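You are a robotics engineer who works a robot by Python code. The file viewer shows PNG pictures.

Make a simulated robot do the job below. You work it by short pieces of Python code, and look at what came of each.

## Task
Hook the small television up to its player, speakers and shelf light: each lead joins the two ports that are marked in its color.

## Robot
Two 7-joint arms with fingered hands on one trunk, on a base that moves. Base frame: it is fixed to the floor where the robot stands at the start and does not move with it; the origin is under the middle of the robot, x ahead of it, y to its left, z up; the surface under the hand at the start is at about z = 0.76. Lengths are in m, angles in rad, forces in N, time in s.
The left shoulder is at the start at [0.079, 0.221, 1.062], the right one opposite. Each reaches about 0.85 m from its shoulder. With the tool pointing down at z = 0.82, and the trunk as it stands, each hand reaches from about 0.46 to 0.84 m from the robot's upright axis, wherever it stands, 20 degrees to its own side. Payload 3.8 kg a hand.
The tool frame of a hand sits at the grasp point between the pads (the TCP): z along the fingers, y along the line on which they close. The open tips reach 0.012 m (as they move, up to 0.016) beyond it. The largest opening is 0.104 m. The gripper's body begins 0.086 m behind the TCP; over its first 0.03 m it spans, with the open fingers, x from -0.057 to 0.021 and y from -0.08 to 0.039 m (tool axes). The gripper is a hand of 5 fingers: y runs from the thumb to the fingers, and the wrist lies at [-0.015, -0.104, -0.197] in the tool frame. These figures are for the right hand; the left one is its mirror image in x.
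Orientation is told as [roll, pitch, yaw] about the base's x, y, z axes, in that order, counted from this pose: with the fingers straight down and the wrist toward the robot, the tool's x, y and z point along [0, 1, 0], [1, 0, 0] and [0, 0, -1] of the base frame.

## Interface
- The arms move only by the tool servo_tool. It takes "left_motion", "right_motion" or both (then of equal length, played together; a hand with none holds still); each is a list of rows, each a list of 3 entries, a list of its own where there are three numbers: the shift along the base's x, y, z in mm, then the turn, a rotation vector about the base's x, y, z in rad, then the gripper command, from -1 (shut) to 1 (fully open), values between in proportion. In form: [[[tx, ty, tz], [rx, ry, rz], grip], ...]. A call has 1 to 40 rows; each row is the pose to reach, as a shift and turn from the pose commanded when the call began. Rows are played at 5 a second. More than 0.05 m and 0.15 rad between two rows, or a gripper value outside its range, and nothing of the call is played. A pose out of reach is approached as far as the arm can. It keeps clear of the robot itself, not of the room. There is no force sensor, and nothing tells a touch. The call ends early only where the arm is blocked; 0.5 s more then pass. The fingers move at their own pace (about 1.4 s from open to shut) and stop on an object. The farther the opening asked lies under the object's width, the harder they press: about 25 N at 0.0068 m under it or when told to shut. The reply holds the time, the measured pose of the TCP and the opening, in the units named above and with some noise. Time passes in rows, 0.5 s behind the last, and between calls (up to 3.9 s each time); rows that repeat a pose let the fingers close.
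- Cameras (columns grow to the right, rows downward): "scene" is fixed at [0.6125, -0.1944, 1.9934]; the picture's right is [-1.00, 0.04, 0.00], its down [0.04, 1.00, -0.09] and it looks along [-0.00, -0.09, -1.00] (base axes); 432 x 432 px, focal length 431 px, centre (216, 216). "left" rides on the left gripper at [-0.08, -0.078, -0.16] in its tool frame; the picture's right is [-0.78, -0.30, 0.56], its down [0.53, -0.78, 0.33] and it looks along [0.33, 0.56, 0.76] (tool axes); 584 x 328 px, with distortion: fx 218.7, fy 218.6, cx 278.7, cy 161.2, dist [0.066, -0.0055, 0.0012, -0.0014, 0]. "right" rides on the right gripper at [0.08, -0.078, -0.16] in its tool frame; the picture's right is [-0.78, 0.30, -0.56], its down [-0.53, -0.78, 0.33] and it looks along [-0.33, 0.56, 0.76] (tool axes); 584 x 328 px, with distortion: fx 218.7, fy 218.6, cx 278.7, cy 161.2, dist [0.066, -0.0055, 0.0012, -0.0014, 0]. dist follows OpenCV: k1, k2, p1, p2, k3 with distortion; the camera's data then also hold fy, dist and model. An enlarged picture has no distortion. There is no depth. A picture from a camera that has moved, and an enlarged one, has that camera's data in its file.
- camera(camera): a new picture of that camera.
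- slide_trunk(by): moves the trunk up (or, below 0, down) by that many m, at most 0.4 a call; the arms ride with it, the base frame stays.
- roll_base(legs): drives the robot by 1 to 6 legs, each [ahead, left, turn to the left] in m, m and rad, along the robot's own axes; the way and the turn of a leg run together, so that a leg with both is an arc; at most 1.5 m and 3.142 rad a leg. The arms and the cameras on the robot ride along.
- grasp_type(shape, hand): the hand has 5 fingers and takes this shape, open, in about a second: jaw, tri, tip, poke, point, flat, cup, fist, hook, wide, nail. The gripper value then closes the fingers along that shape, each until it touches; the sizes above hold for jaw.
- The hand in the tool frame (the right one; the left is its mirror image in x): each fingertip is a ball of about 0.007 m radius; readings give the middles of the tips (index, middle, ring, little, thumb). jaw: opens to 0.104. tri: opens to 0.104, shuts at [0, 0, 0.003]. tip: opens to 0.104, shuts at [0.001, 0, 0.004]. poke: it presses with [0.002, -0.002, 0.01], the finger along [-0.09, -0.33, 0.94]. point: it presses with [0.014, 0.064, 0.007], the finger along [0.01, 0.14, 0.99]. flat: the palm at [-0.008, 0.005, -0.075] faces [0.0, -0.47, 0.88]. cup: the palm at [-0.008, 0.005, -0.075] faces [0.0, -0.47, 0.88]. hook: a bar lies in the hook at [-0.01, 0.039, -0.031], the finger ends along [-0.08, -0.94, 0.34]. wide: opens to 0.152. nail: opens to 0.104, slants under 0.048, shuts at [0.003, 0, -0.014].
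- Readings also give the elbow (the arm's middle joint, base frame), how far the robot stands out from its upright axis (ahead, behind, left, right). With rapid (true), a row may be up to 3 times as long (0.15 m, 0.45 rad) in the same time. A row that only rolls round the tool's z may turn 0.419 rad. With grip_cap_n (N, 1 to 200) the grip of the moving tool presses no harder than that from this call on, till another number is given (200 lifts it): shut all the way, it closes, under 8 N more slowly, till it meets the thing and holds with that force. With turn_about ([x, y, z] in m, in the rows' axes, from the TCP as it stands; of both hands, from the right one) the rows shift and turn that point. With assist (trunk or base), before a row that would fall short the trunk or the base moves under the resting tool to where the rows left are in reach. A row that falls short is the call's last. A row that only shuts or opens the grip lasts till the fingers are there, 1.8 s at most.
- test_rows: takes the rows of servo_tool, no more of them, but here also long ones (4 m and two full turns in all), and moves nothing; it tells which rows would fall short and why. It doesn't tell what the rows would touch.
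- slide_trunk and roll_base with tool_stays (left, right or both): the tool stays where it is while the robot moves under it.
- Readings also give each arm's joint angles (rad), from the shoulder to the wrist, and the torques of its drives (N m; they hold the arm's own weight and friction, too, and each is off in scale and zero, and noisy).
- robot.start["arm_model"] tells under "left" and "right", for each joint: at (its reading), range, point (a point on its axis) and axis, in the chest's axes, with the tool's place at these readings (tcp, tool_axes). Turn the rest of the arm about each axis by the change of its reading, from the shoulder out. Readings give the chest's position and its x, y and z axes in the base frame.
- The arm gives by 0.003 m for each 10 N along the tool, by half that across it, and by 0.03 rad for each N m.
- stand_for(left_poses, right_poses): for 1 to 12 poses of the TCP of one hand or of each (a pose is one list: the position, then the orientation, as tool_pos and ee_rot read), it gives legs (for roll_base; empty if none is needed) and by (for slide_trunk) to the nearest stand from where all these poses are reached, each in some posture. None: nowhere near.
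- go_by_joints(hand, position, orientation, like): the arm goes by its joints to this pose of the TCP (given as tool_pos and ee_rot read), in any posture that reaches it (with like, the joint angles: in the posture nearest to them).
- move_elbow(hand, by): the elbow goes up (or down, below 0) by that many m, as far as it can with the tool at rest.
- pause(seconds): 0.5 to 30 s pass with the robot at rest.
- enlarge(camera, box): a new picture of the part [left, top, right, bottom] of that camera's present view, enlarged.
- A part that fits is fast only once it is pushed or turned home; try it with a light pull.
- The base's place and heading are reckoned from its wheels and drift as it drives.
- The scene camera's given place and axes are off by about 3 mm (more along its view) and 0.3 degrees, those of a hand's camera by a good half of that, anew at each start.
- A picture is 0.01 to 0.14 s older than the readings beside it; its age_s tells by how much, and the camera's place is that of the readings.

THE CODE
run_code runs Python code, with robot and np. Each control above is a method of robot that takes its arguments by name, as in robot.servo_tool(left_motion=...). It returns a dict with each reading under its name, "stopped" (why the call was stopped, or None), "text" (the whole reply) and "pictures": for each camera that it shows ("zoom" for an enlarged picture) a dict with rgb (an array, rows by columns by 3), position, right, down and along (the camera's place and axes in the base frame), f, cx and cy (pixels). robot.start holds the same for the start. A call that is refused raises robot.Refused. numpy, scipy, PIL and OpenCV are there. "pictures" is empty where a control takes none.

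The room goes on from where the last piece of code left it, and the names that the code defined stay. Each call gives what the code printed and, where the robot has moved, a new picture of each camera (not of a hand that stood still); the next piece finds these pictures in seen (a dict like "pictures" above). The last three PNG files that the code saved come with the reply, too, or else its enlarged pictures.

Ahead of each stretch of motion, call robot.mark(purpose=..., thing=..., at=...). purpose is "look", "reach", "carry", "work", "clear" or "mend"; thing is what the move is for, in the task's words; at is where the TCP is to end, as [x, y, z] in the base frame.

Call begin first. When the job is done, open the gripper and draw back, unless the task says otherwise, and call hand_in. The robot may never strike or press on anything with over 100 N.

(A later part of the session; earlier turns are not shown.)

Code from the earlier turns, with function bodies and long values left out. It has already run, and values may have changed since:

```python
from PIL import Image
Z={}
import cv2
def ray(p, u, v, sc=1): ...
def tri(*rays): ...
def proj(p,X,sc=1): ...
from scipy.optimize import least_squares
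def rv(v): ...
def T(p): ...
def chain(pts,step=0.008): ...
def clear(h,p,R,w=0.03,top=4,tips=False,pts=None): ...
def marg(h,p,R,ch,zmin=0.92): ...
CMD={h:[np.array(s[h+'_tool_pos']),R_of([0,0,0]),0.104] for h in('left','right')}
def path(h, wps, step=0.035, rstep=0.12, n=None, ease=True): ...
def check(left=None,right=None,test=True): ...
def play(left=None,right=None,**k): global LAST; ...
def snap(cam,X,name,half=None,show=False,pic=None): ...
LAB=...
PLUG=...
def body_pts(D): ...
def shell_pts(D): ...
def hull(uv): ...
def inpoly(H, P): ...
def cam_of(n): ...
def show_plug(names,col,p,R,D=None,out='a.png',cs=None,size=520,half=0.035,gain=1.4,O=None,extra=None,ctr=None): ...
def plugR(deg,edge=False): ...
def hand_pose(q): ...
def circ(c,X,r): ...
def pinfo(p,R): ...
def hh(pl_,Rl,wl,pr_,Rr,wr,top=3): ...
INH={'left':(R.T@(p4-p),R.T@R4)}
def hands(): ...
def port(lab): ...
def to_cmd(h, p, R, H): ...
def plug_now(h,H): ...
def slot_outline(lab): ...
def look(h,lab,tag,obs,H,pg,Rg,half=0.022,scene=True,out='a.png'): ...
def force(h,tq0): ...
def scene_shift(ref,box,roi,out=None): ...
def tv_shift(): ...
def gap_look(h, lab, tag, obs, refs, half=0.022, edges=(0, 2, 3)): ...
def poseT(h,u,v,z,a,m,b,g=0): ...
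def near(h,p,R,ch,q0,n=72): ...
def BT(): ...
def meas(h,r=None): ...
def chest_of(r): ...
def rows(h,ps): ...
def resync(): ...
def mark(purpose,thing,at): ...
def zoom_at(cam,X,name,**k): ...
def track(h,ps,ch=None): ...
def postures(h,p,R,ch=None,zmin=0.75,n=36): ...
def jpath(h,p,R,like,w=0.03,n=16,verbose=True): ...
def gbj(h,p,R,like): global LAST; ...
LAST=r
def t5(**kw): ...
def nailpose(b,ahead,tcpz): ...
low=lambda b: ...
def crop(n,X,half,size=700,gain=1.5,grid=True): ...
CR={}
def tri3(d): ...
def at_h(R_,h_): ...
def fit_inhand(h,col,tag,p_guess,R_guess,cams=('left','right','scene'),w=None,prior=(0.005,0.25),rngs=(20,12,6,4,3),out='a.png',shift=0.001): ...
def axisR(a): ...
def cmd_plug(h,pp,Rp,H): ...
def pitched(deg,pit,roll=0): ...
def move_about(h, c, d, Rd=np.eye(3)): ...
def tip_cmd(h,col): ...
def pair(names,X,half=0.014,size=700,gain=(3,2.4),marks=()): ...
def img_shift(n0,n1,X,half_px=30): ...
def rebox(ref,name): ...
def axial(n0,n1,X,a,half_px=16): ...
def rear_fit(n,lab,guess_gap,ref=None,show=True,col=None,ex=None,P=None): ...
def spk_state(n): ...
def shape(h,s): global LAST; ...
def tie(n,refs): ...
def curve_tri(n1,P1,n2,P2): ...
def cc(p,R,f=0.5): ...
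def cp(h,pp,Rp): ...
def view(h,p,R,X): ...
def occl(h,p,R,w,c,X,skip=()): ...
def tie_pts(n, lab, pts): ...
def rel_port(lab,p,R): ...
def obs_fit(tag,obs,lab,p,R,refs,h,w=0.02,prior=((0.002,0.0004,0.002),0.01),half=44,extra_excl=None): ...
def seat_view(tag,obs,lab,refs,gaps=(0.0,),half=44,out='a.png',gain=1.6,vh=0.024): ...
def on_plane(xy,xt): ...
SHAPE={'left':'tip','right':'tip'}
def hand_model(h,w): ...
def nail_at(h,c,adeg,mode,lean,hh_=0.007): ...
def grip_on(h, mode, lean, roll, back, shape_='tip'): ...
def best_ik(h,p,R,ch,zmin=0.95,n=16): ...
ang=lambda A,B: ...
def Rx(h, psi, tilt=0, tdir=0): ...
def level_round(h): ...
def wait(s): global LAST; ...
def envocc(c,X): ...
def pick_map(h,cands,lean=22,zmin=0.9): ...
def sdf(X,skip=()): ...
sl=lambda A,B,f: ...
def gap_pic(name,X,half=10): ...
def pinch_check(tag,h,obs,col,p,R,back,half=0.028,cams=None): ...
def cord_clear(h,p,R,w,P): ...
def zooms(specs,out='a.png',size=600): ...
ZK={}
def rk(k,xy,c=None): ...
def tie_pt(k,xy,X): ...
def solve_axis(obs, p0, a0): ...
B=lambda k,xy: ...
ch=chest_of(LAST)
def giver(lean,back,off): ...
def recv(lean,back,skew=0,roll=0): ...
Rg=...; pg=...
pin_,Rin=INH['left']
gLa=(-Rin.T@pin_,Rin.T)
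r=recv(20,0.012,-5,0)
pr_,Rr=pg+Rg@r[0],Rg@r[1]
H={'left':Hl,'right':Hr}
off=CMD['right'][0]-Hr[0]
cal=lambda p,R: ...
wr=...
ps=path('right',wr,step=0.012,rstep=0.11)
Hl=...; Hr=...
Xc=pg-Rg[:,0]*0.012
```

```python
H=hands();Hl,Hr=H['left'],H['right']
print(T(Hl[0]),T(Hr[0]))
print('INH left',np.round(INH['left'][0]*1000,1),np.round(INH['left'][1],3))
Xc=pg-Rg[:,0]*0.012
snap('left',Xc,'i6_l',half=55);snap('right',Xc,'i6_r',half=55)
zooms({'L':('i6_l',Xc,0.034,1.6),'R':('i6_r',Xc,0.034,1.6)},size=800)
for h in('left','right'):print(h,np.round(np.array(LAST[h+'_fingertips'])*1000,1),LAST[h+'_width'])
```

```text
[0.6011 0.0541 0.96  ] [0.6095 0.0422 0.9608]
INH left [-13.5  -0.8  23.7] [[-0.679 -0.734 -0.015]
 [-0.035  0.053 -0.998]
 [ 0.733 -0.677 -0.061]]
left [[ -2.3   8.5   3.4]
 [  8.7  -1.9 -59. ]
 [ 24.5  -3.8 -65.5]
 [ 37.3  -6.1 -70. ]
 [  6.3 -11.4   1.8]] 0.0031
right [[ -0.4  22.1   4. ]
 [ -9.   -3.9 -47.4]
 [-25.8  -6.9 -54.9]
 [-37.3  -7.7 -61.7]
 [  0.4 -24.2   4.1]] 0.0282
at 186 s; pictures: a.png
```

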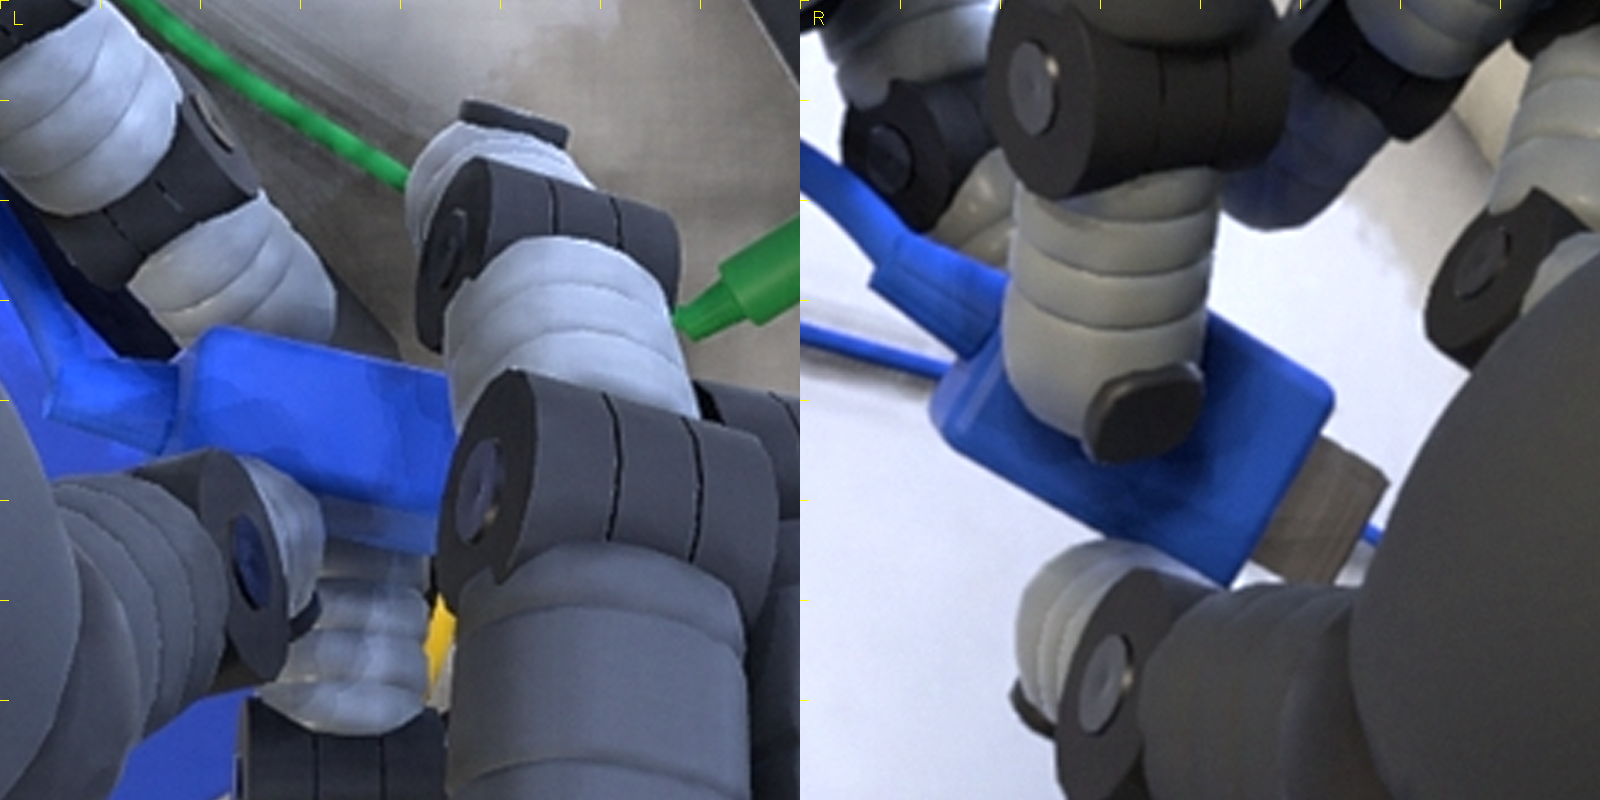

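```python
def fit_pts(col,pts,p0,R0,shift=0.001,shell=None,prior=(0.006,0.3)):
    # pts: {zoom key: outline points of the body}; shell: same for the shell
    ks=list(pts);D=PLUG[col];cams={k:cam_of(ZK[k]) for k in ks}
    UV={k:np.array([CR[k][1](*x) for x in pts[k]]) for k in ks};US={k:np.array([CR[k][1](*x) for x in v]) for k,v in (shell or {}).items()}
    sh=np.broadcast_to(shift,len(ks))
    def un(x):
        cs={}
        for i,k in enumerate(ks):
            c=dict(cams[k]);s=sh[i]*c['f']/((p0-c['position'])@c['along']);c['cx']=c['cx']+s*x[6+2*i];c['cy']=c['cy']+s*x[7+2*i];cs[k]=c
        return p0+x[:3]*prior[0],R0@rv(x[3:6]*prior[1]),cs
    def res(x):
        p,R,cs=un(x);r=[inpoly(hull(proj(cs[k],body_pts(D)@R.T+p)),UV[k])/0.7 for k in ks]+[inpoly(hull(proj(cs[k],shell_pts(D)@R.T+p)),US[k])/0.7 for k in US]
        return np.r_[np.concatenate(r),x]
    o=least_squares(res,np.zeros(6+2*len(ks)),jac=lambda x:np.array([(res(x+1e-4*e)-res(x-1e-4*e))/2e-4 for e in np.eye(len(x))]).T)
    p,R,cs=un(o.x);sd=np.sqrt(np.diag(np.linalg.inv(o.jac.T@o.jac)))
    print('res',np.round(o.fun[:-len(o.x)],1),'shifts',np.round(o.x[6:]*np.repeat(sh,2)*1000,2),'sd',np.round(sd[:3]*prior[0]*1000,2),np.round(np.degrees(sd[3:6]*prior[1]),1))
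    fit_pts.cs={ZK[k]:cs[k] for k in ks};return p,R
ax=np.array([-0.588,-0.194,0.785]);ax/=np.linalg.norm(ax);z0=INH['left'][1][:,2];z0=z0-ax*(z0@ax);z0/=np.linalg.norm(z0)
R0=Hl[1]@np.array([ax,np.cross(z0,ax),z0]).T;p0=Hl[0]+Hl[1]@np.array([-9,-5.7,23.2])/1000
pts={'R':[(415,314),(470,345),(518,375),(535,402),(150,451),(220,490),(298,534),(128,410),(148,370),(425,586)],'L':[(240,327),(330,347),(440,374),(205,334),(350,543),(430,554)]}
shl={'R':[(530,437),(570,459),(588,484),(545,570)]}
pb,Rb=fit_pts('b',pts,p0,R0,shift=[0.001,0.001],shell=shl)
print(pinfo(pb,Rb),np.round(1000*Hl[1].T@(pb-Hl[0]),1),np.round(Hl[1].T@Rb,3))
show_plug(['i6_l','i6_r'],'b',pb,Rb,cs=fit_pts.cs,size=800,half=0.032,gain=1.6)
for h in('left','right'):
    print(h,[np.round(1000*Rb.T@(H[h][0]+H[h][1]@np.array(LAST[h+'_fingertips'][f])-pb),1) for f in(0,4)],np.round(Rb.T@H[h][1],2))
```

```text
res [ 0.1  0.6  0.   0.8  0.4  0.5  0.7 -1.  -0.2 -2.3  0.1  0.5 -0.  -0.2  1.6 -1.  -0.4  0.1  0.1  0.1] shifts [-0.65 -0.36  0.65  0.93] sd [0.69 0.75 0.92] [1.  0.8 0.4]
front [0.6099 0.0308 0.9573] yaw -53.2 pitch 4.1 roll 39.8 [-7.6 -8.3 22.5] [[-0.572 -0.672  0.469]
 [-0.403 -0.267 -0.875]
 [ 0.714 -0.69  -0.118]]
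left [array([-23.4,   5.1, -10. ]), array([-21.5,   5.7,  11.7])] [[-0.57 -0.4   0.71]
 [-0.67 -0.27 -0.69]
 [ 0.47 -0.88 -0.12]]
right [array([-10.2,  26. , -13.9]), array([ -8.9, -16. ,   5.5])] [[-0.99 -0.05 -0.12]
 [ 0.01  0.91 -0.42]
 [ 0.13 -0.42 -0.9 ]]
at 186 s; pictures: a.png
```

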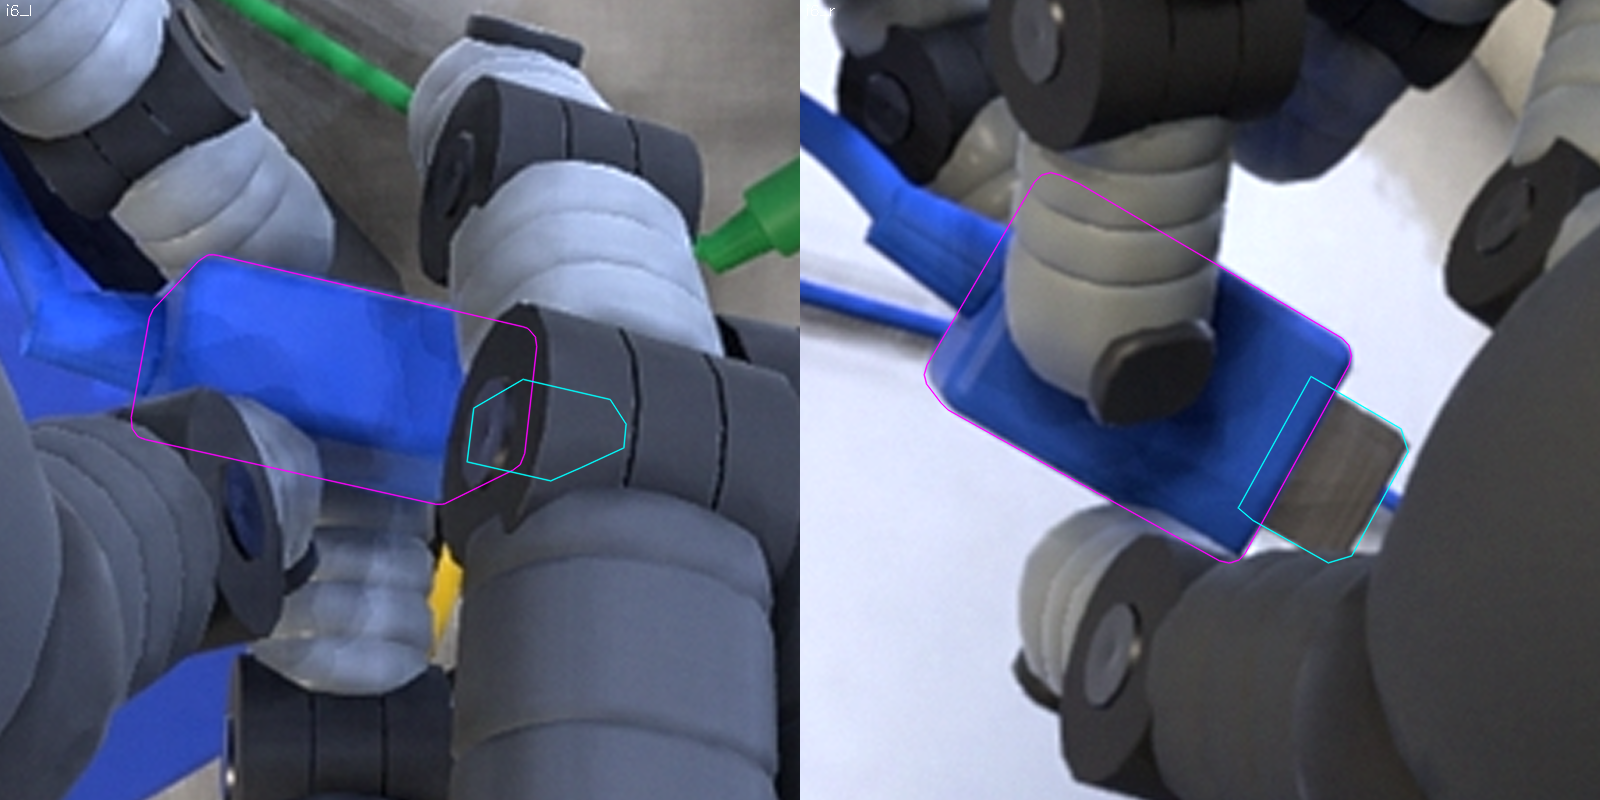

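```python
pg,Rg=pb,Rb;INH['left']=(Hl[1].T@(pb-Hl[0]),Hl[1].T@Rb)
print(SHAPE, hh(*Hl,0.004,*Hr,0.03))
print(np.round(recv(20,0.012)[1],2),recv(20,0.012)[0])
for lean in(-5,0,10,15,20,25):
  for back in (0.0105,0.012):
    for roll in (0,):
        p_,R_=recv(lean,back,0,roll);p,R=pg+Rg@p_,Rg@R_
        pc,Rc=to_cmd('right',p,R,H)
        print(lean,back,roll,T(p),round(ang(R,Hr[1]),1),hh(*Hl,0.004,p,R,0.03),hh(*Hl,0.004,p,R,0.012,2),track('right',path('right',[(pc,Rc,0.03)])))
```

```text
'screen', 'little'), array([ 0.32, -0.37,  1.08])), (np.float64(0.64), np.float64(0.24), (61, 'screen', 'little'), array([ 0.32, -0.38,  1.05])), (np.float64(0.66), np.float64(0.2), (66, 'screen', 'ring'), array([ 0.31, -0.38,  1.01])), (np.float64(0.65), np.float64(0.16), (71, 'screen', 'ring'), array([ 0.31, -0.39,  1.  ]))]
right track: unreachable [] min margin 0.55 max jump 0.23 min clear (47, 'screen', 'little') end elbow [ 0.32 -0.38  1.05] q [ 1.76  0.23 -1.58  1.89  0.22 -0.89  1.19]
10 0.0105 0 [0.6024 0.0394 0.9606] 30.4 [(('thumb', 'index'), -7), (('ttip', 'itip'), 2), (('thumb', 'mid'), 6)] [(('thumb', 'index'), -9), (('ttip', 'itip'), -5)] [(np.float64(0.55), np.float64(0.15), (47, 'screen', 'little'), array([ 0.33, -0.36,  1.09])), (np.float64(0.58), np.float64(0.17), (54, 'screen', 'little'), array([ 0.33, -0.36,  1.09])), (np.float64(0.6), np.float64(0.22), (60, 'screen', 'ring'), array([ 0.32, -0.37,  1.09])), (np.float64(0.62), np.float64(0.23), (67, 'screen', 'ring'), array([ 0.32, -0.37,  1.05])), (np.float64(0.63), np.float64(0.17), (69, 'screen', 'itip'), array([ 0.32, -0.38,  1.05])), (np.float64(0.62), np.float64(0.14), (70, 'screen', 'itip'), array([ 0.32, -0.38,  1.05]))]
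right track: unreachable [] min margin 0.55 max jump 0.23 min clear (47, 'screen', 'little') end elbow [ 0.32 -0.38  1.05] q [ 1.76  0.23 -1.58  1.89  0.21 -0.89  1.2 ]
10 0.012 0 [0.6015 0.0406 0.9605] 30.4 [(('thumb', 'index'), -8), (('ttip', 'itip'), 2), (('thumb', 'mid'), 5)] [(('thumb', 'index'), -10), (('ttip', 'itip'), -6)] [(np.float64(0.55), np.float64(0.15), (47, 'screen', 'little'), array([ 0.33, -0.36,  1.09])), (np.float64(0.58), np.float64(0.17), (54, 'screen', 'little'), array([ 0.33, -0.36,  1.09])), (np.float64(0.6), np.float64(0.22), (61, 'screen', 'ring'), array([ 0.32, -0.37,  1.09])), (np.float64(0.62), np.float64(0.23), (67, 'screen', 'ring'), array([ 0.32, -0.37,  1.06])), (np.float64(0.62), np.float64(0.17), (70, 'screen', 'itip'), array([ 0.32, -0.38,  1.05])), (np.float64(0.62), np.float64(0.14), (71, 'screen', 'itip'), array([ 0.32, -0.38,  1.05]))]
right track: unreachable [] min margin 0.55 max jump 0.23 min clear (48, 'screen', 'little') end elbow [ 0.33 -0.36  1.08] q [ 1.89  0.18 -1.69  1.89  0.19 -0.97  1.32]
15 0.0105 0 [0.6022 0.0397 0.9606] 33.6 [(('thumb', 'index'), -9), (('ttip', 'itip'), 2), (('thumb', 'mid'), 4)] [(('thumb', 'index'), -11), (('ttip', 'itip'), -5)] [(np.float64(0.55), np.float64(0.16), (48, 'screen', 'little'), array([ 0.33, -0.36,  1.09])), (np.float64(0.57), np.float64(0.19), (55, 'screen', 'little'), array([ 0.33, -0.36,  1.09])), (np.float64(0.59), np.float64(0.23), (62, 'screen', 'ring'), array([ 0.33, -0.37,  1.09])), (np.float64(0.59), np.float64(0.22), (68, 'screen', 'itip'), array([ 0.32, -0.37,  1.09])), (np.float64(0.59), np.float64(0.17), (69, 'screen', 'itip'), array([ 0.33, -0.37,  1.09])), (np.float64(0.58), np.float64(0.13), (70, 'screen', 'itip'), array([ 0.33, -0.36,  1.08]))]
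right track: unreachable [] min margin 0.55 max jump 0.23 min clear (48, 'screen', 'little') end elbow [ 0.33 -0.36  1.08] q [ 1.89  0.18 -1.7   1.89  0.19 -0.98  1.32]
15 0.012 0 [0.6013 0.0409 0.9605] 33.6 [(('thumb', 'index'), -10), (('ttip', 'itip'), 2), (('thumb', 'mid'), 3)] [(('thumb', 'index'), -12), (('ttip', 'itip'), -5)] [(np.float64(0.55), np.float64(0.16), (48, 'screen', 'little'), array([ 0.33, -0.36,  1.09])), (np.float64(0.57), np.float64(0.19), (55, 'screen', 'little'), array([ 0.33, -0.36,  1.09])), (np.float64(0.59), np.float64(0.23), (62, 'screen', 'ring'), array([ 0.33, -0.37,  1.09])), (np.float64(0.59), np.float64(0.22), (69, 'screen', 'itip'), array([ 0.32, -0.37,  1.09])), (np.float64(0.59), np.float64(0.17), (70, 'screen', 'itip'), array([ 0.33, -0.37,  1.09])), (np.float64(0.58), np.float64(0.13), (71, 'screen', 'itip'), array([ 0.33, -0.36,  1.08]))]
right track: unreachable [] min margin 0.53 max jump 0.2 min clear (47, 'screen', 'little') end elbow [ 0.33 -0.35  1.08] q [ 1.9   0.13 -1.71  1.89  0.16 -1.08  1.31]
20 0.0105 0 [0.6021 0.04   0.9605] 37.1 [(('thumb', 'index'), -11), (('thumb', 'mid'), 2), (('ttip', 'itip'), 2)] [(('thumb', 'index'), -13), (('ttip', 'itip'), -4)] [(np.float64(0.54), np.float64(0.15), (47, 'screen', 'little'), array([ 0.33, -0.35,  1.09])), (np.float64(0.56), np.float64(0.17), (54, 'screen', 'little'), array([ 0.33, -0.36,  1.09])), (np.float64(0.57), np.float64(0.2), (60, 'screen', 'ring'), array([ 0.33, -0.36,  1.09])), (np.float64(0.57), np.float64(0.2), (67, 'screen', 'ring'), array([ 0.33, -0.36,  1.09])), (np.float64(0.56), np.float64(0.17), (68, 'screen', 'itip'), array([ 0.33, -0.36,  1.09])), (np.float64(0.55), np.float64(0.14), (69, 'screen', 'itip'), array([ 0.33, -0.36,  1.09])), (np.float64(0.53), np.float64(0.11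), (70, 'screen', 'itip'), array([ 0.33, -0.35,  1.08]))]
right track: unreachable [] min margin 0.53 max jump 0.2 min clear (48, 'screen', 'little') end elbow [ 0.33 -0.35  1.08] q [ 1.91  0.13 -1.71  1.89  0.16 -1.08  1.31]
20 0.012 0 [0.6012 0.0412 0.9604] 37.1 [(('thumb', 'index'), -12), (('thumb', 'mid'), 1), (('ttip', 'itip'), 2)] [(('thumb', 'index'), -14), (('ttip', 'itip'), -5)] [(np.float64(0.54), np.float64(0.15), (48, 'screen', 'little'), array([ 0.33, -0.35,  1.09])), (np.float64(0.56), np.float64(0.17), (54, 'screen', 'little'), array([ 0.33, -0.36,  1.09])), (np.float64(0.57), np.float64(0.2), (61, 'screen', 'ring'), array([ 0.33, -0.36,  1.09])), (np.float64(0.57), np.float64(0.2), (67, 'screen', 'ring'), array([ 0.33, -0.36,  1.09])), (np.float64(0.56), np.float64(0.17), (69, 'screen', 'itip'), array([ 0.33, -0.36,  1.09])), (np.float64(0.55), np.float64(0.13), (70, 'screen', 'itip'), array([ 0.33, -0.36,  1.09])), (np.float64(0.53), np.float64(0.11), (71, 'screen', 'itip'), array([ 0.33, -0.35,  1.08]))]
right track: unreachable [] min margin 0.48 max jump 0.18 min clear (47, 'screen', 'little') end elbow [ 0.34 -0.34  1.08] q [ 1.91  0.08 -1.73  1.87  0.14 -1.18  1.29]
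25 0.0105 0 [0.602  0.0403 0.9604] 40.9 [(('thumb', 'index'), -14), (('thumb', 'mid'), 0), (('ttip', 'itip'), 2)] [(('thumb', 'index'), -15), (('ttip', 'itip'), -4)] [(np.float64(0.54), np.float64(0.14), (47, 'screen', 'little'), array([ 0.33, -0.35,  1.09])), (np.float64(0.55), np.float64(0.15), (53, 'screen', 'little'), array([ 0.33, -0.36,  1.09])), (np.float64(0.56), np.float64(0.17), (59, 'screen', 'ring'), array([ 0.33, -0.36,  1.1 ])), (np.float64(0.55), np.float64(0.18), (65, 'screen', 'ring'), array([ 0.33, -0.36,  1.1 ])), (np.float64(0.54), np.float64(0.17), (67, 'screen', 'itip'), array([ 0.33, -0.35,  1.1 ])), (np.float64(0.52), np.float64(0.14), (68, 'screen', 'itip'), array([ 0.33, -0.35,  1.09])), (np.float64(0.5), np.float64(0.11), (69, 'screen', 'itip'), array([ 0.33, -0.34,  1.09])), (np.float64(0.48), np.float64(0.09), (70, 'screen', 'itip'), array([ 0.34, -0.34,  1.08]))]
right track: unreachable [] min margin 0.48 max jump 0.18 min clear (47, 'screen', 'little') end elbow [ 0.34 -0.34  1.09] q [ 1.91  0.08 -1.73  1.87  0.14 -1.18  1.3 ]
25 0.012 0 [0.6011 0.0415 0.9602] 40.9 [(('thumb', 'index'), -14), (('thumb', 'mid'), -1), (('ttip', 'itip'), 2)] [(('thumb', 'index'), -16), (('ttip', 'itip'), -5)] [(np.float64(0.54), np.float64(0.14), (47, 'screen', 'little'), array([ 0.33, -0.35,  1.09])), (np.float64(0.55), np.float64(0.15), (53, 'screen', 'little'), array([ 0.33, -0.36,  1.09])), (np.float64(0.56), np.float64(0.17), (59, 'screen', 'ring'), array([ 0.33, -0.36,  1.1 ])), (np.float64(0.55), np.float64(0.18), (66, 'screen', 'ring'), array([ 0.33, -0.36,  1.1 ])), (np.float64(0.54), np.float64(0.17), (68, 'screen', 'itip'), array([ 0.33, -0.35,  1.1 ])), (np.float64(0.52), np.float64(0.14), (69, 'screen', 'itip'), array([ 0.33, -0.35,  1.09])), (np.float64(0.5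), np.float64(0.11), (70, 'screen', 'itip'), array([ 0.33, -0.34,  1.09])), (np.float64(0.48), np.float64(0.09), (71, 'screen', 'itip'), array([ 0.34, -0.34,  1.09]))]
at 186 s; pictures: none, as the robot has not moved
```

```python
print(SHAPE, hh(*Hl,0.004,*Hr,0.03))
P,a=port('tvb');Rp=plugR(LAB['tvb']['yaw'])
for lean in(-10,-5,0,5,10,15,20):
    p_,R_=recv(lean,0.011);p,R=pg+Rg@p_,Rg@R_
    pp,RR=P+Rp@p_,Rp@R_
    print(lean,hh(*Hl,0.004,p,R,0.018,2),'| port',clear('right',pp,RR,0.016,4),round(marg('right',pp,RR,ch)[0],2) if 0 else '')
```

```text
{'left': 'tip', 'right': 'tip'} [(('ttip', 'ttip'), 6), (('thumb', 'index'), 8), (('itip', 'itip'), 9)]
-10 [(('ttip', 'itip'), -3), (('thumb', 'index'), -2)] | port [(-37, 'screen', 'wrist'), (-12, 'tvbase', 'mid'), (27, 'yplug', 'index'), (43, 'table', 'index')] 
-5 [(('thumb', 'index'), -4), (('ttip', 'itip'), -3)] | port [(-20, 'screen', 'wrist'), (-10, 'tvbase', 'mid'), (27, 'yplug', 'index'), (43, 'table', 'index')] 
0 [(('thumb', 'index'), -5), (('ttip', 'itip'), -3)] | port [(-7, 'tvbase', 'mid'), (-3, 'screen', 'wrist'), (27, 'yplug', 'index'), (42, 'table', 'index')] 
5 [(('thumb', 'index'), -7), (('ttip', 'itip'), -3)] | port [(-4, 'tvbase', 'mid'), (11, 'screen', 'little'), (27, 'yplug', 'index'), (42, 'table', 'index')] 
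10 [(('thumb', 'index'), -9), (('ttip', 'itip'), -3)] | port [(-1, 'tvbase', 'mid'), (19, 'screen', 'little'), (27, 'yplug', 'index'), (39, 'player', 'thumb')] 
15 [(('thumb', 'index'), -10), (('ttip', 'itip'), -3)] | port [(2, 'tvbase', 'ring'), (26, 'yplug', 'index'), (27, 'screen', 'little'), (33, 'player', 'thumb')] 
20 [(('thumb', 'index'), -13), (('ttip', 'itip'), -3)] | port [(3, 'tvbase', 'ring'), (26, 'yplug', 'index'), (28, 'player', 'thumb'), (32, 'screen', 'little')]
at 186 s; pictures: none, as the robot has not moved
```

```python
def left_actual():
    A,n=hand_model('left',0.010);A=A.copy();ft=np.array(LAST['left_fingertips'])
    dt=ft[4]-A[1,:3];di=ft[0]-A[0,:3]
    for i,k in enumerate(n):
        if k in('ttip','thumb'):A[i,:3]+=dt*np.clip((A[i,2]+0.085)/0.088,0,1)
        if k in('itip','index'):A[i,:3]+=di*np.clip((A[i,2]+0.085)/0.088,0,1)
    A[:2,3]=0.007
    return A,n
AL,nL=left_actual()
def hh2(p,R,w,top=2):
    B_,nb=hand_model('right',w);B_=B_.copy();B_[:2,3]=0.007;X=AL[:,:3]@Hl[1].T+Hl[0];Y=B_[:,:3]@R.T+p
    d=np.linalg.norm(X[:,None]-Y[None],axis=2)-AL[:,3][:,None]-B_[:,3][None];o={}
    for i,j in zip(*np.unravel_index(np.argsort(d,axis=None)[:100],d.shape)):o.setdefault((nL[i],nb[j]),round(d[i,j]*1000,1))
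    return [(a[0]+'/'+a[1],float(b)) for a,b in list(o.items())[:top]]
print('now',hh2(*Hr,0.036))
for lean in(0,8,15):
  for skew in(0,-10,-20):
    for roll in(0,-10):
        p_,R_=recv(lean,0.011,skew,roll);p,R=pg+Rg@p_,Rg@R_
        print(lean,skew,roll,round(ang(R,Hr[1])),np.round(R_[:,1],2),hh2(p,R,0.032),hh2(p,R,0.021))
# overlay of the models on the pictures
ims=[]
for n in('i6_l','i6_r'):
    CR[n]=crop(n,Xc,0.05,size=800,gain=1.6);im=CR[n][0].copy();f=CR[n][2]
    B_,nb=hand_model('right',0.036)
    for A_,nn,Hh,cl in((AL,nL,Hl,(255,0,255)),(B_,nb,Hr,(255,255,0))):
        for s,k in zip(A_,nn):
            if k in('itip','ttip','index','thumb','mid') and s[2]>-0.05:
                cv2.polylines(im,[np.round(f(circ(cam_of(n),Hh[0]+Hh[1]@s[:3],s[3]))*8).astype(np.int32)],True,cl,1,cv2.LINE_AA,3)
    ims.append(im)
Image.fromarray(np.concatenate(ims,1)).save('a.png')
```

```text
now [('itip/itip', 11.0), ('thumb/index', 11.2)]
0 0 0 26 [0. 1. 0.] [('thumb/index', -0.6), ('itip/itip', 9.2)] [('thumb/index', -1.7), ('itip/itip', 5.3)]
0 0 -10 17 [ 0.    0.98 -0.17] [('thumb/index', 1.1), ('itip/itip', 7.5)] [('thumb/index', 0.6), ('itip/itip', 3.7)]
0 -10 0 28 [0.17 0.98 0.  ] [('thumb/index', 4.8), ('ttip/itip', 11.1)] [('thumb/index', 3.2), ('ttip/itip', 7.1)]
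0 -10 -10 20 [ 0.17  0.97 -0.17] [('thumb/index', 7.7), ('itip/itip', 9.7)] [('itip/itip', 5.7), ('thumb/index', 6.3)]
0 -20 0 33 [0.34 0.94 0.  ] [('thumb/index', 9.8), ('itip/ttip', 11.4)] [('itip/ttip', 7.5), ('thumb/index', 8.0)]
0 -20 -10 26 [ 0.34  0.93 -0.17] [('ttip/ttip', 11.4), ('itip/itip', 11.8)] [('itip/itip', 7.6), ('ttip/ttip', 7.7)]
8 0 0 29 [0. 1. 0.] [('thumb/index', -4.6), ('thumb/mid', 5.9)] [('thumb/index', -5.2), ('itip/itip', 5.3)]
8 0 -10 21 [ 0.    0.98 -0.17] [('thumb/index', -4.5), ('thumb/mid', 4.7)] [('thumb/index', -5.0), ('itip/itip', 3.7)]
8 -10 0 31 [0.17 0.98 0.  ] [('thumb/index', 1.5), ('thumb/mid', 9.5)] [('thumb/index', 0.5), ('itip/itip', 7.2)]
8 -10 -10 23 [ 0.17  0.97 -0.17] [('thumb/index', 2.4), ('thumb/mid', 8.7)] [('thumb/index', 1.8), ('itip/itip', 5.7)]
8 -20 0 35 [0.34 0.94 0.  ] [('thumb/index', 7.1), ('itip/ttip', 11.5)] [('thumb/index', 5.4), ('itip/ttip', 7.6)]
8 -20 -10 28 [ 0.34  0.93 -0.17] [('thumb/index', 9.4), ('ttip/ttip', 11.5)] [('itip/itip', 7.7), ('ttip/ttip', 7.8)]
15 0 0 34 [0. 1. 0.] [('thumb/index', -8.3), ('thumb/mid', 2.2)] [('thumb/index', -8.6), ('thumb/mid', 2.2)]
15 0 -10 27 [ 0.    0.98 -0.17] [('thumb/index', -9.5), ('thumb/mid', 0.7)] [('thumb/index', -9.9), ('thumb/mid', 0.7)]
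15 -10 0 34 [0.17 0.98 0.  ] [('thumb/index', -2.3), ('thumb/mid', 5.7)] [('thumb/index', -2.8), ('thumb/mid', 5.7)]
15 -10 -10 27 [ 0.17  0.97 -0.17] [('thumb/index', -3.0), ('thumb/mid', 4.6)] [('thumb/index', -3.2), ('thumb/mid', 4.6)]
15 -20 0 38 [0.34 0.94 0.  ] [('thumb/index', 3.4), ('thumb/mid', 8.9)] [('thumb/index', 2.8), ('itip/ttip', 7.6)]
15 -20 -10 31 [ 0.34  0.93 -0.17] [('thumb/index', 4.4), ('thumb/mid', 8.3)] [('thumb/index', 3.9), ('itip/itip', 7.7)]
at 186 s; pictures: a.png
```

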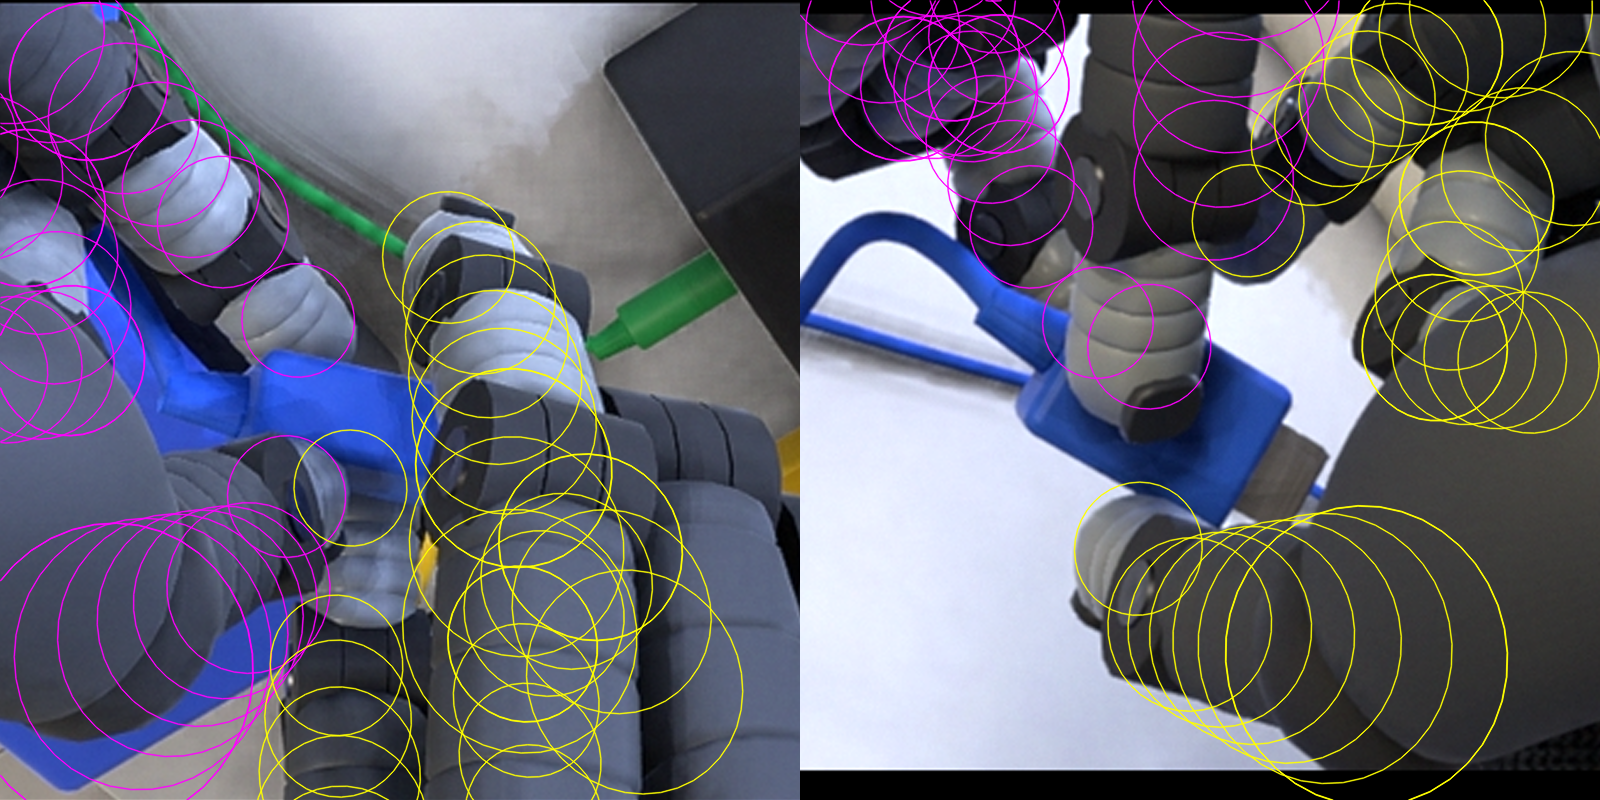

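```python
def tr(a,b):
    r=tri(ray(cam_of('i6_l'),*CR['i6_l'][1](*a)),ray(cam_of('i6_r'),*CR['i6_r'][1](*b)));return r
for nm,a,b in(('Lthumb IP',(225,492),(355,185)),('Lthumb nail',(315,525),(365,410)),('Rindex DIP',(475,280),(555,130)),):
    r=tr(a,b);X=r[0] if isinstance(r,tuple) else r
    print(nm,r if isinstance(r,tuple) else '',np.round(1000*Hl[1].T@(X-Hl[0]),1),'plug',np.round(1000*Rg.T@(X-pg),1),'right',np.round(1000*Hr[1].T@(X-Hr[0]),1))
print(np.round(AL[[i for i,k in enumerate(nL) if k=='thumb']][:5]*1000,1))
```

```text
Lthumb IP (array([ 0.5915, -0.0889,  0.9809]), [0.2, 0.2]) [  3.5 -15.3 -16.5] plug [-31.3  21.3  15.9] right [ 24.4   6.3 -18.2]
Lthumb nail (array([ 0.5844, -0.1092,  0.9666]), [0.2, 0.2]) [  7.7 -13.5   8.9] plug [-16.4   0.5  13.3] right [  9.  -12.2  -8.9]
Rindex DIP (array([ 0.6276, -0.0969,  0.9792]), [2.9, 2.9]) [-33.  -10.3 -13.6] plug [-10.4  42.5  -5.9] right [  1.   33.8 -10.1]
[[  4.  -25.8 -17.1   8.5]
 [  3.3 -28.2 -23.5   9.2]
 [  2.7 -30.7 -29.9   9.9]
 [  2.  -33.1 -36.3  10.6]
 [  1.3 -35.6 -42.7  11.3]]
at 186 s; pictures: none, as the robot has not moved
```

```python
keep=[i for i,k in enumerate(nL) if k!='thumb']
th=np.array(chain([(0.0063,-0.0114,0.0018,.007),(0.0035,-0.0163,-0.0165,.0088),(0.0,-0.032,-0.048,.012),(-0.004,-0.028,-0.072,.019)],step=0.004))
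AL=np.r_[AL[keep],th];nL=[nL[i] for i in keep]+['thumb']*len(th)
for lean in(8,12,16,20):
  for skew in(0,-5,-10):
    for back in(0.0105,0.012):
        p_,R_=recv(lean,back,skew,0);p,R=pg+Rg@p_,Rg@R_
        print(lean,skew,back,hh2(p,R,0.032),hh2(p,R,0.021))
```

```text
8 0 0.0105 [('thumb/index', 0.4), ('thumb/itip', 8.2)] [('thumb/index', -0.3), ('itip/itip', 5.6)]
8 0 0.012 [('thumb/index', -1.0), ('thumb/itip', 7.3)] [('thumb/index', -1.8), ('itip/itip', 4.7)]
8 -5 0.0105 [('thumb/index', 3.3), ('thumb/itip', 9.5)] [('thumb/index', 2.2), ('itip/itip', 6.5)]
8 -5 0.012 [('thumb/index', 1.8), ('thumb/itip', 8.5)] [('thumb/index', 0.9), ('itip/itip', 5.6)]
8 -10 0.0105 [('thumb/index', 6.1), ('thumb/itip', 10.7)] [('thumb/index', 4.7), ('itip/itip', 7.5)]
8 -10 0.012 [('thumb/index', 4.7), ('thumb/itip', 9.7)] [('thumb/index', 3.3), ('itip/itip', 6.5)]
12 0 0.0105 [('thumb/index', -1.5), ('thumb/itip', 8.3)] [('thumb/index', -1.9), ('itip/itip', 5.6)]
12 0 0.012 [('thumb/index', -2.8), ('thumb/itip', 7.4)] [('thumb/index', -3.4), ('itip/itip', 4.7)]
12 -5 0.0105 [('thumb/index', 1.5), ('thumb/itip', 9.5)] [('thumb/index', 0.7), ('itip/itip', 6.6)]
12 -5 0.012 [('thumb/index', 0.1), ('thumb/itip', 8.6)] [('thumb/index', -0.7), ('itip/itip', 5.6)]
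12 -10 0.0105 [('thumb/index', 4.4), ('thumb/itip', 10.8)] [('thumb/index', 3.3), ('itip/itip', 7.5)]
12 -10 0.012 [('thumb/index', 3.0), ('thumb/itip', 9.8)] [('thumb/index', 1.9), ('itip/itip', 6.5)]
16 0 0.0105 [('thumb/index', -3.5)] [('thumb/index', -3.9), ('itip/itip', 5.6)]
16 0 0.012 [('thumb/index', -4.8), ('thumb/itip', 7.5)] [('thumb/index', -5.2), ('itip/itip', 4.7)]
16 -5 0.0105 [('thumb/index', -0.5), ('thumb/itip', 9.6)] [('thumb/index', -1.1), ('itip/itip', 6.6)]
16 -5 0.012 [('thumb/index', -1.9), ('thumb/itip', 8.6)] [('thumb/index', -2.5), ('itip/itip', 5.6)]
16 -10 0.0105 [('thumb/index', 2.5), ('thumb/itip', 10.9)] [('thumb/index', 1.7), ('itip/itip', 7.5)]
16 -10 0.012 [('thumb/index', 1.1), ('thumb/itip', 9.8)] [('thumb/index', 0.3), ('itip/itip', 6.5)]
20 0 0.0105 [('thumb/index', -5.5)] [('thumb/index', -6.0), ('itip/itip', 5.6)]
20 0 0.012 [('thumb/index', -6.9), ('thumb/mid', 6.1)] [('thumb/index', -7.3), ('itip/itip', 4.7)]
20 -5 0.0105 [('thumb/index', -2.7)] [('thumb/index', -3.2), ('itip/itip', 6.6)]
20 -5 0.012 [('thumb/index', -4.1), ('thumb/mid', 7.6)] [('thumb/index', -4.6), ('itip/itip', 5.6)]
20 -10 0.0105 [('thumb/index', 0.3), ('thumb/mid', 9.4)] [('thumb/index', -0.3), ('itip/itip', 7.6)]
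20 -10 0.012 [('thumb/index', -1.1), ('thumb/mid', 8.7)] [('thumb/index', -1.7), ('itip/itip', 6.5)]
at 186 s; pictures: none, as the robot has not moved
```

```python
p_,R_=recv(13,0.0110,-7,0);p,R=pg+Rg@p_,Rg@R_
pc,Rc=to_cmd('right',p,R,H)
ps=path('right',[(pc,Rc,0.030)],rstep=0.11)
# fingertip tracks in the plug frame
for q in ps:
    ph=Hr[0]+(q[0]-CMD['right'][0]);Rh=q[1]@CMD['right'][1].T@Hr[1]
    print([np.round(1000*Rg.T@(ph+Rh@np.array(LAST['right_fingertips'][f])-pg),1) for f in(0,4)],hh2(ph,Rh,0.036,1))
_=track('right',ps);check(right=ps)
```

```text
[array([ -9.8,  26. , -12.5]), array([ -9.7, -17. ,   4.9])] [('itip/itip', 11.0)]
[array([ -9.3,  25.9, -10.7]), array([-10.6, -18. ,   4.1])] [('thumb/index', 9.2)]
[array([-8.8, 25.6, -8.6]), array([-11.5, -19.1,   3.2])] [('thumb/index', 7.1)]
[array([-8.3, 25.3, -6.2]), array([-12.4, -20.1,   2.2])] [('thumb/index', 5.3)]
[array([-8. , 24.8, -3.9]), array([-13.1, -20.9,   1.2])] [('thumb/index', 4.1)]
[array([-7.8, 24.3, -1.9]), array([-13.6, -21.5,   0.3])] [('thumb/index', 2.9)]
[array([-7.6, 23.9, -0.1]), array([-14. , -22. ,  -0.4])] [('thumb/index', 2.0)]
right track: unreachable [] min margin 0.55 max jump 0.19 min clear (47, 'screen', 'little') end elbow [ 0.33 -0.36  1.08] q [ 1.91  0.16 -1.69  1.88  0.22 -1.03  1.43]
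right 7 rows; min clear ((47, 'screen', 'little'), 0)
every row is in reach
right fingertips at the last pose, as now bent (base frame): [[0.613, -0.104, 0.972], [0.561, -0.118, 0.995], [0.556, -0.134, 1.002], [0.553, -0.145, 1.008], [0.579, -0.114, 0.942]]
at 186 s; pictures: scene
```

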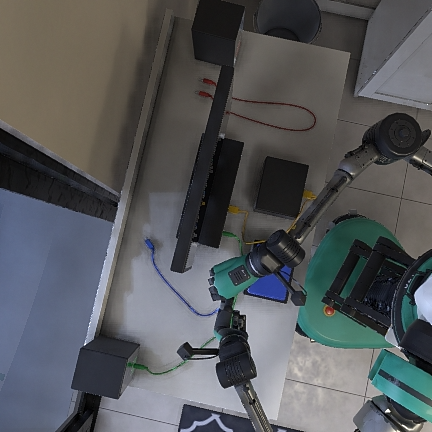

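```python
mark('reach','blue lead',pc)
play(right=ps)
H=hands();Hl,Hr=H['left'],H['right']
Xc=pg-Rg[:,0]*0.012
snap('left',Xc,'i7_l',half=55);snap('right',Xc,'i7_r',half=55)
pl,Rl=plug_now('left',H)
show_plug(['i7_l','i7_r'],'b',pl,Rl,size=800,half=0.032,gain=1.6)
for h in('left','right'):
    print(h,np.round(np.array(LAST[h+'_fingertips'])[[0,4]]*1000,1),[np.round(1000*Rl.T@(H[h][0]+H[h][1]@np.array(LAST[h+'_fingertips'][f])-pl),1) for f in(0,4)])
```

```text
right T [0.6018 0.0381 0.9614] err mm [-0.3 -0.6  1.4] rot [-1.71  -1.216 -2.043] w 0.0304 q [ 1.77  0.17 -1.59  1.88  0.2  -1.05  1.29] elb [ 0.33 -0.36  1.05]
left [[ -2.3   8.5   3.4]
 [  3.7 -11.1   3.3]] [array([-23.4,   5.1, -10. ]), array([-19. ,   6.4,  10. ])]
right [[ -0.4  22.1   4. ]
 [ -0.3 -21.8   2.8]] [array([-7.4, 25.1,  3.3]), array([-13.1, -18.4,   4.6])]
at 188 s; pictures: scene, right, a.png
```

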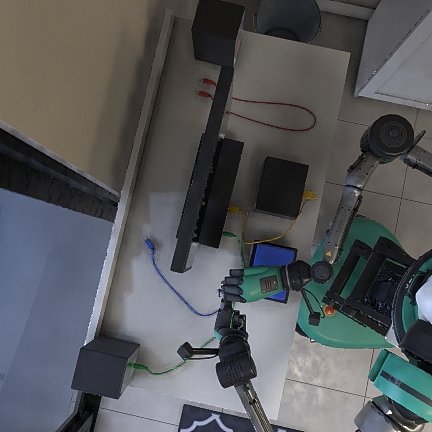

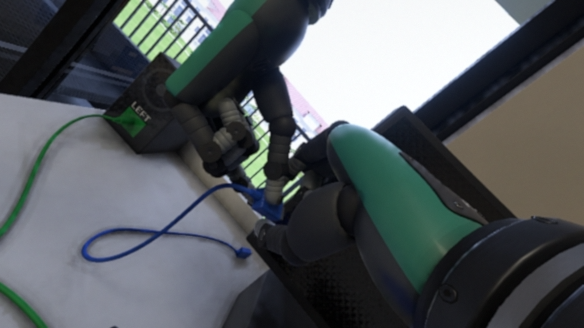

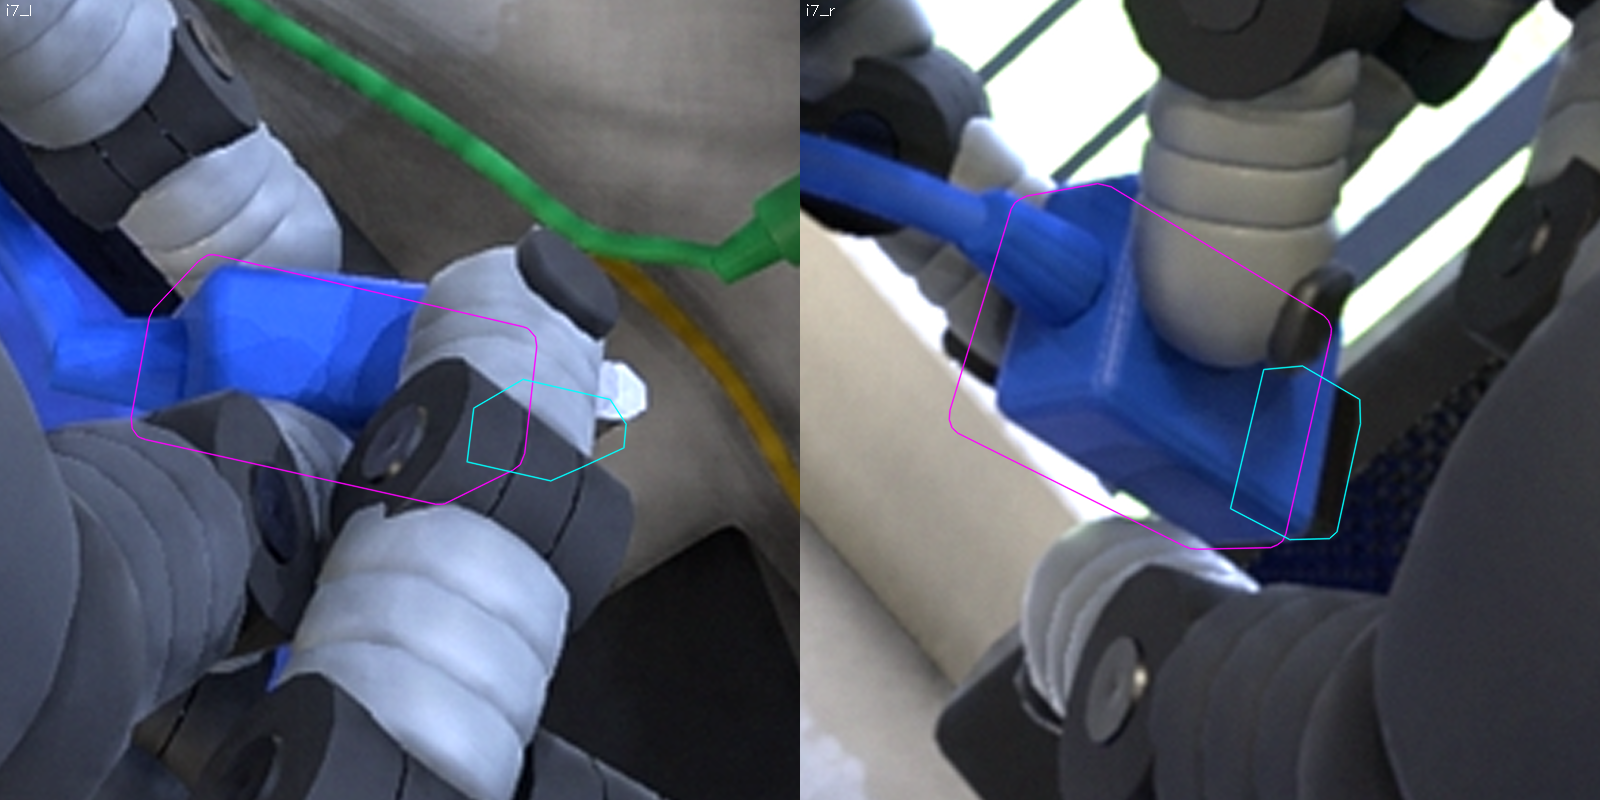

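```python
cc_=pl-Rl[:,0]*0.008
zooms({'L':('i7_l',cc_,0.032,1.6),'R':('i7_r',cc_,0.032,1.6)},size=800)
pts={'R':[(198,400),(205,365),(215,325),(250,445),(310,490),(400,535),(512,530),(523,470),(534,400),(541,340),(262,183),(335,175)],'L':[(228,267),(320,274),(425,284),(203,288),(187,322)]}
shl={'L':[(622,362),(640,375),(647,400),(633,420)]}
pb,Rb=fit_pts('b',pts,pl,Rl,shift=[0.001,0.001],shell=shl)
print(pinfo(pb,Rb),np.round(1000*Hl[1].T@(pb-Hl[0]),1),np.round(Hl[1].T@Rb,3))
show_plug(['i7_l','i7_r'],'b',pb,Rb,cs=fit_pts.cs,size=800,half=0.032,gain=1.6,ctr=cc_)
for h in('left','right'):
    print(h,[np.round(1000*Rb.T@(H[h][0]+H[h][1]@np.array(LAST[h+'_fingertips'][f])-pb),1) for f in(0,4)],np.round(Rb.T@H[h][1],2))
```

```text
res [ 0.2  0.6  0.3 -1.   1.8 -1.4  0.7  0.3  0.5 -0.2  1.3 -1.2 -0.4  0.5  1.1  0.5 -2.3 -0.2 -0.2 -1.1 -0.5] shifts [ 1.11 -1.2   0.4  -0.41] sd [0.68 0.75 0.75] [1.1 0.4 0.7]
front [0.6114 0.0296 0.9561] yaw -49.6 pitch -2.1 roll 33.6 [-9.2 -7.7 23.8] [[-0.613 -0.722  0.32 ]
 [-0.287 -0.174 -0.942]
 [ 0.736 -0.669 -0.1  ]]
left [array([-23.8,   5.9, -11. ]), array([-22. ,   5. ,   9.4])] [[-0.61 -0.29  0.74]
 [-0.72 -0.17 -0.67]
 [ 0.32 -0.94 -0.1 ]]
right [array([-9.9, 24.5,  6.2]), array([-15. , -19. ,   2.1])] [[-0.93  0.1   0.34]
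 [ 0.14  0.99  0.07]
 [-0.33  0.12 -0.94]]
at 188 s; pictures: a.png
```

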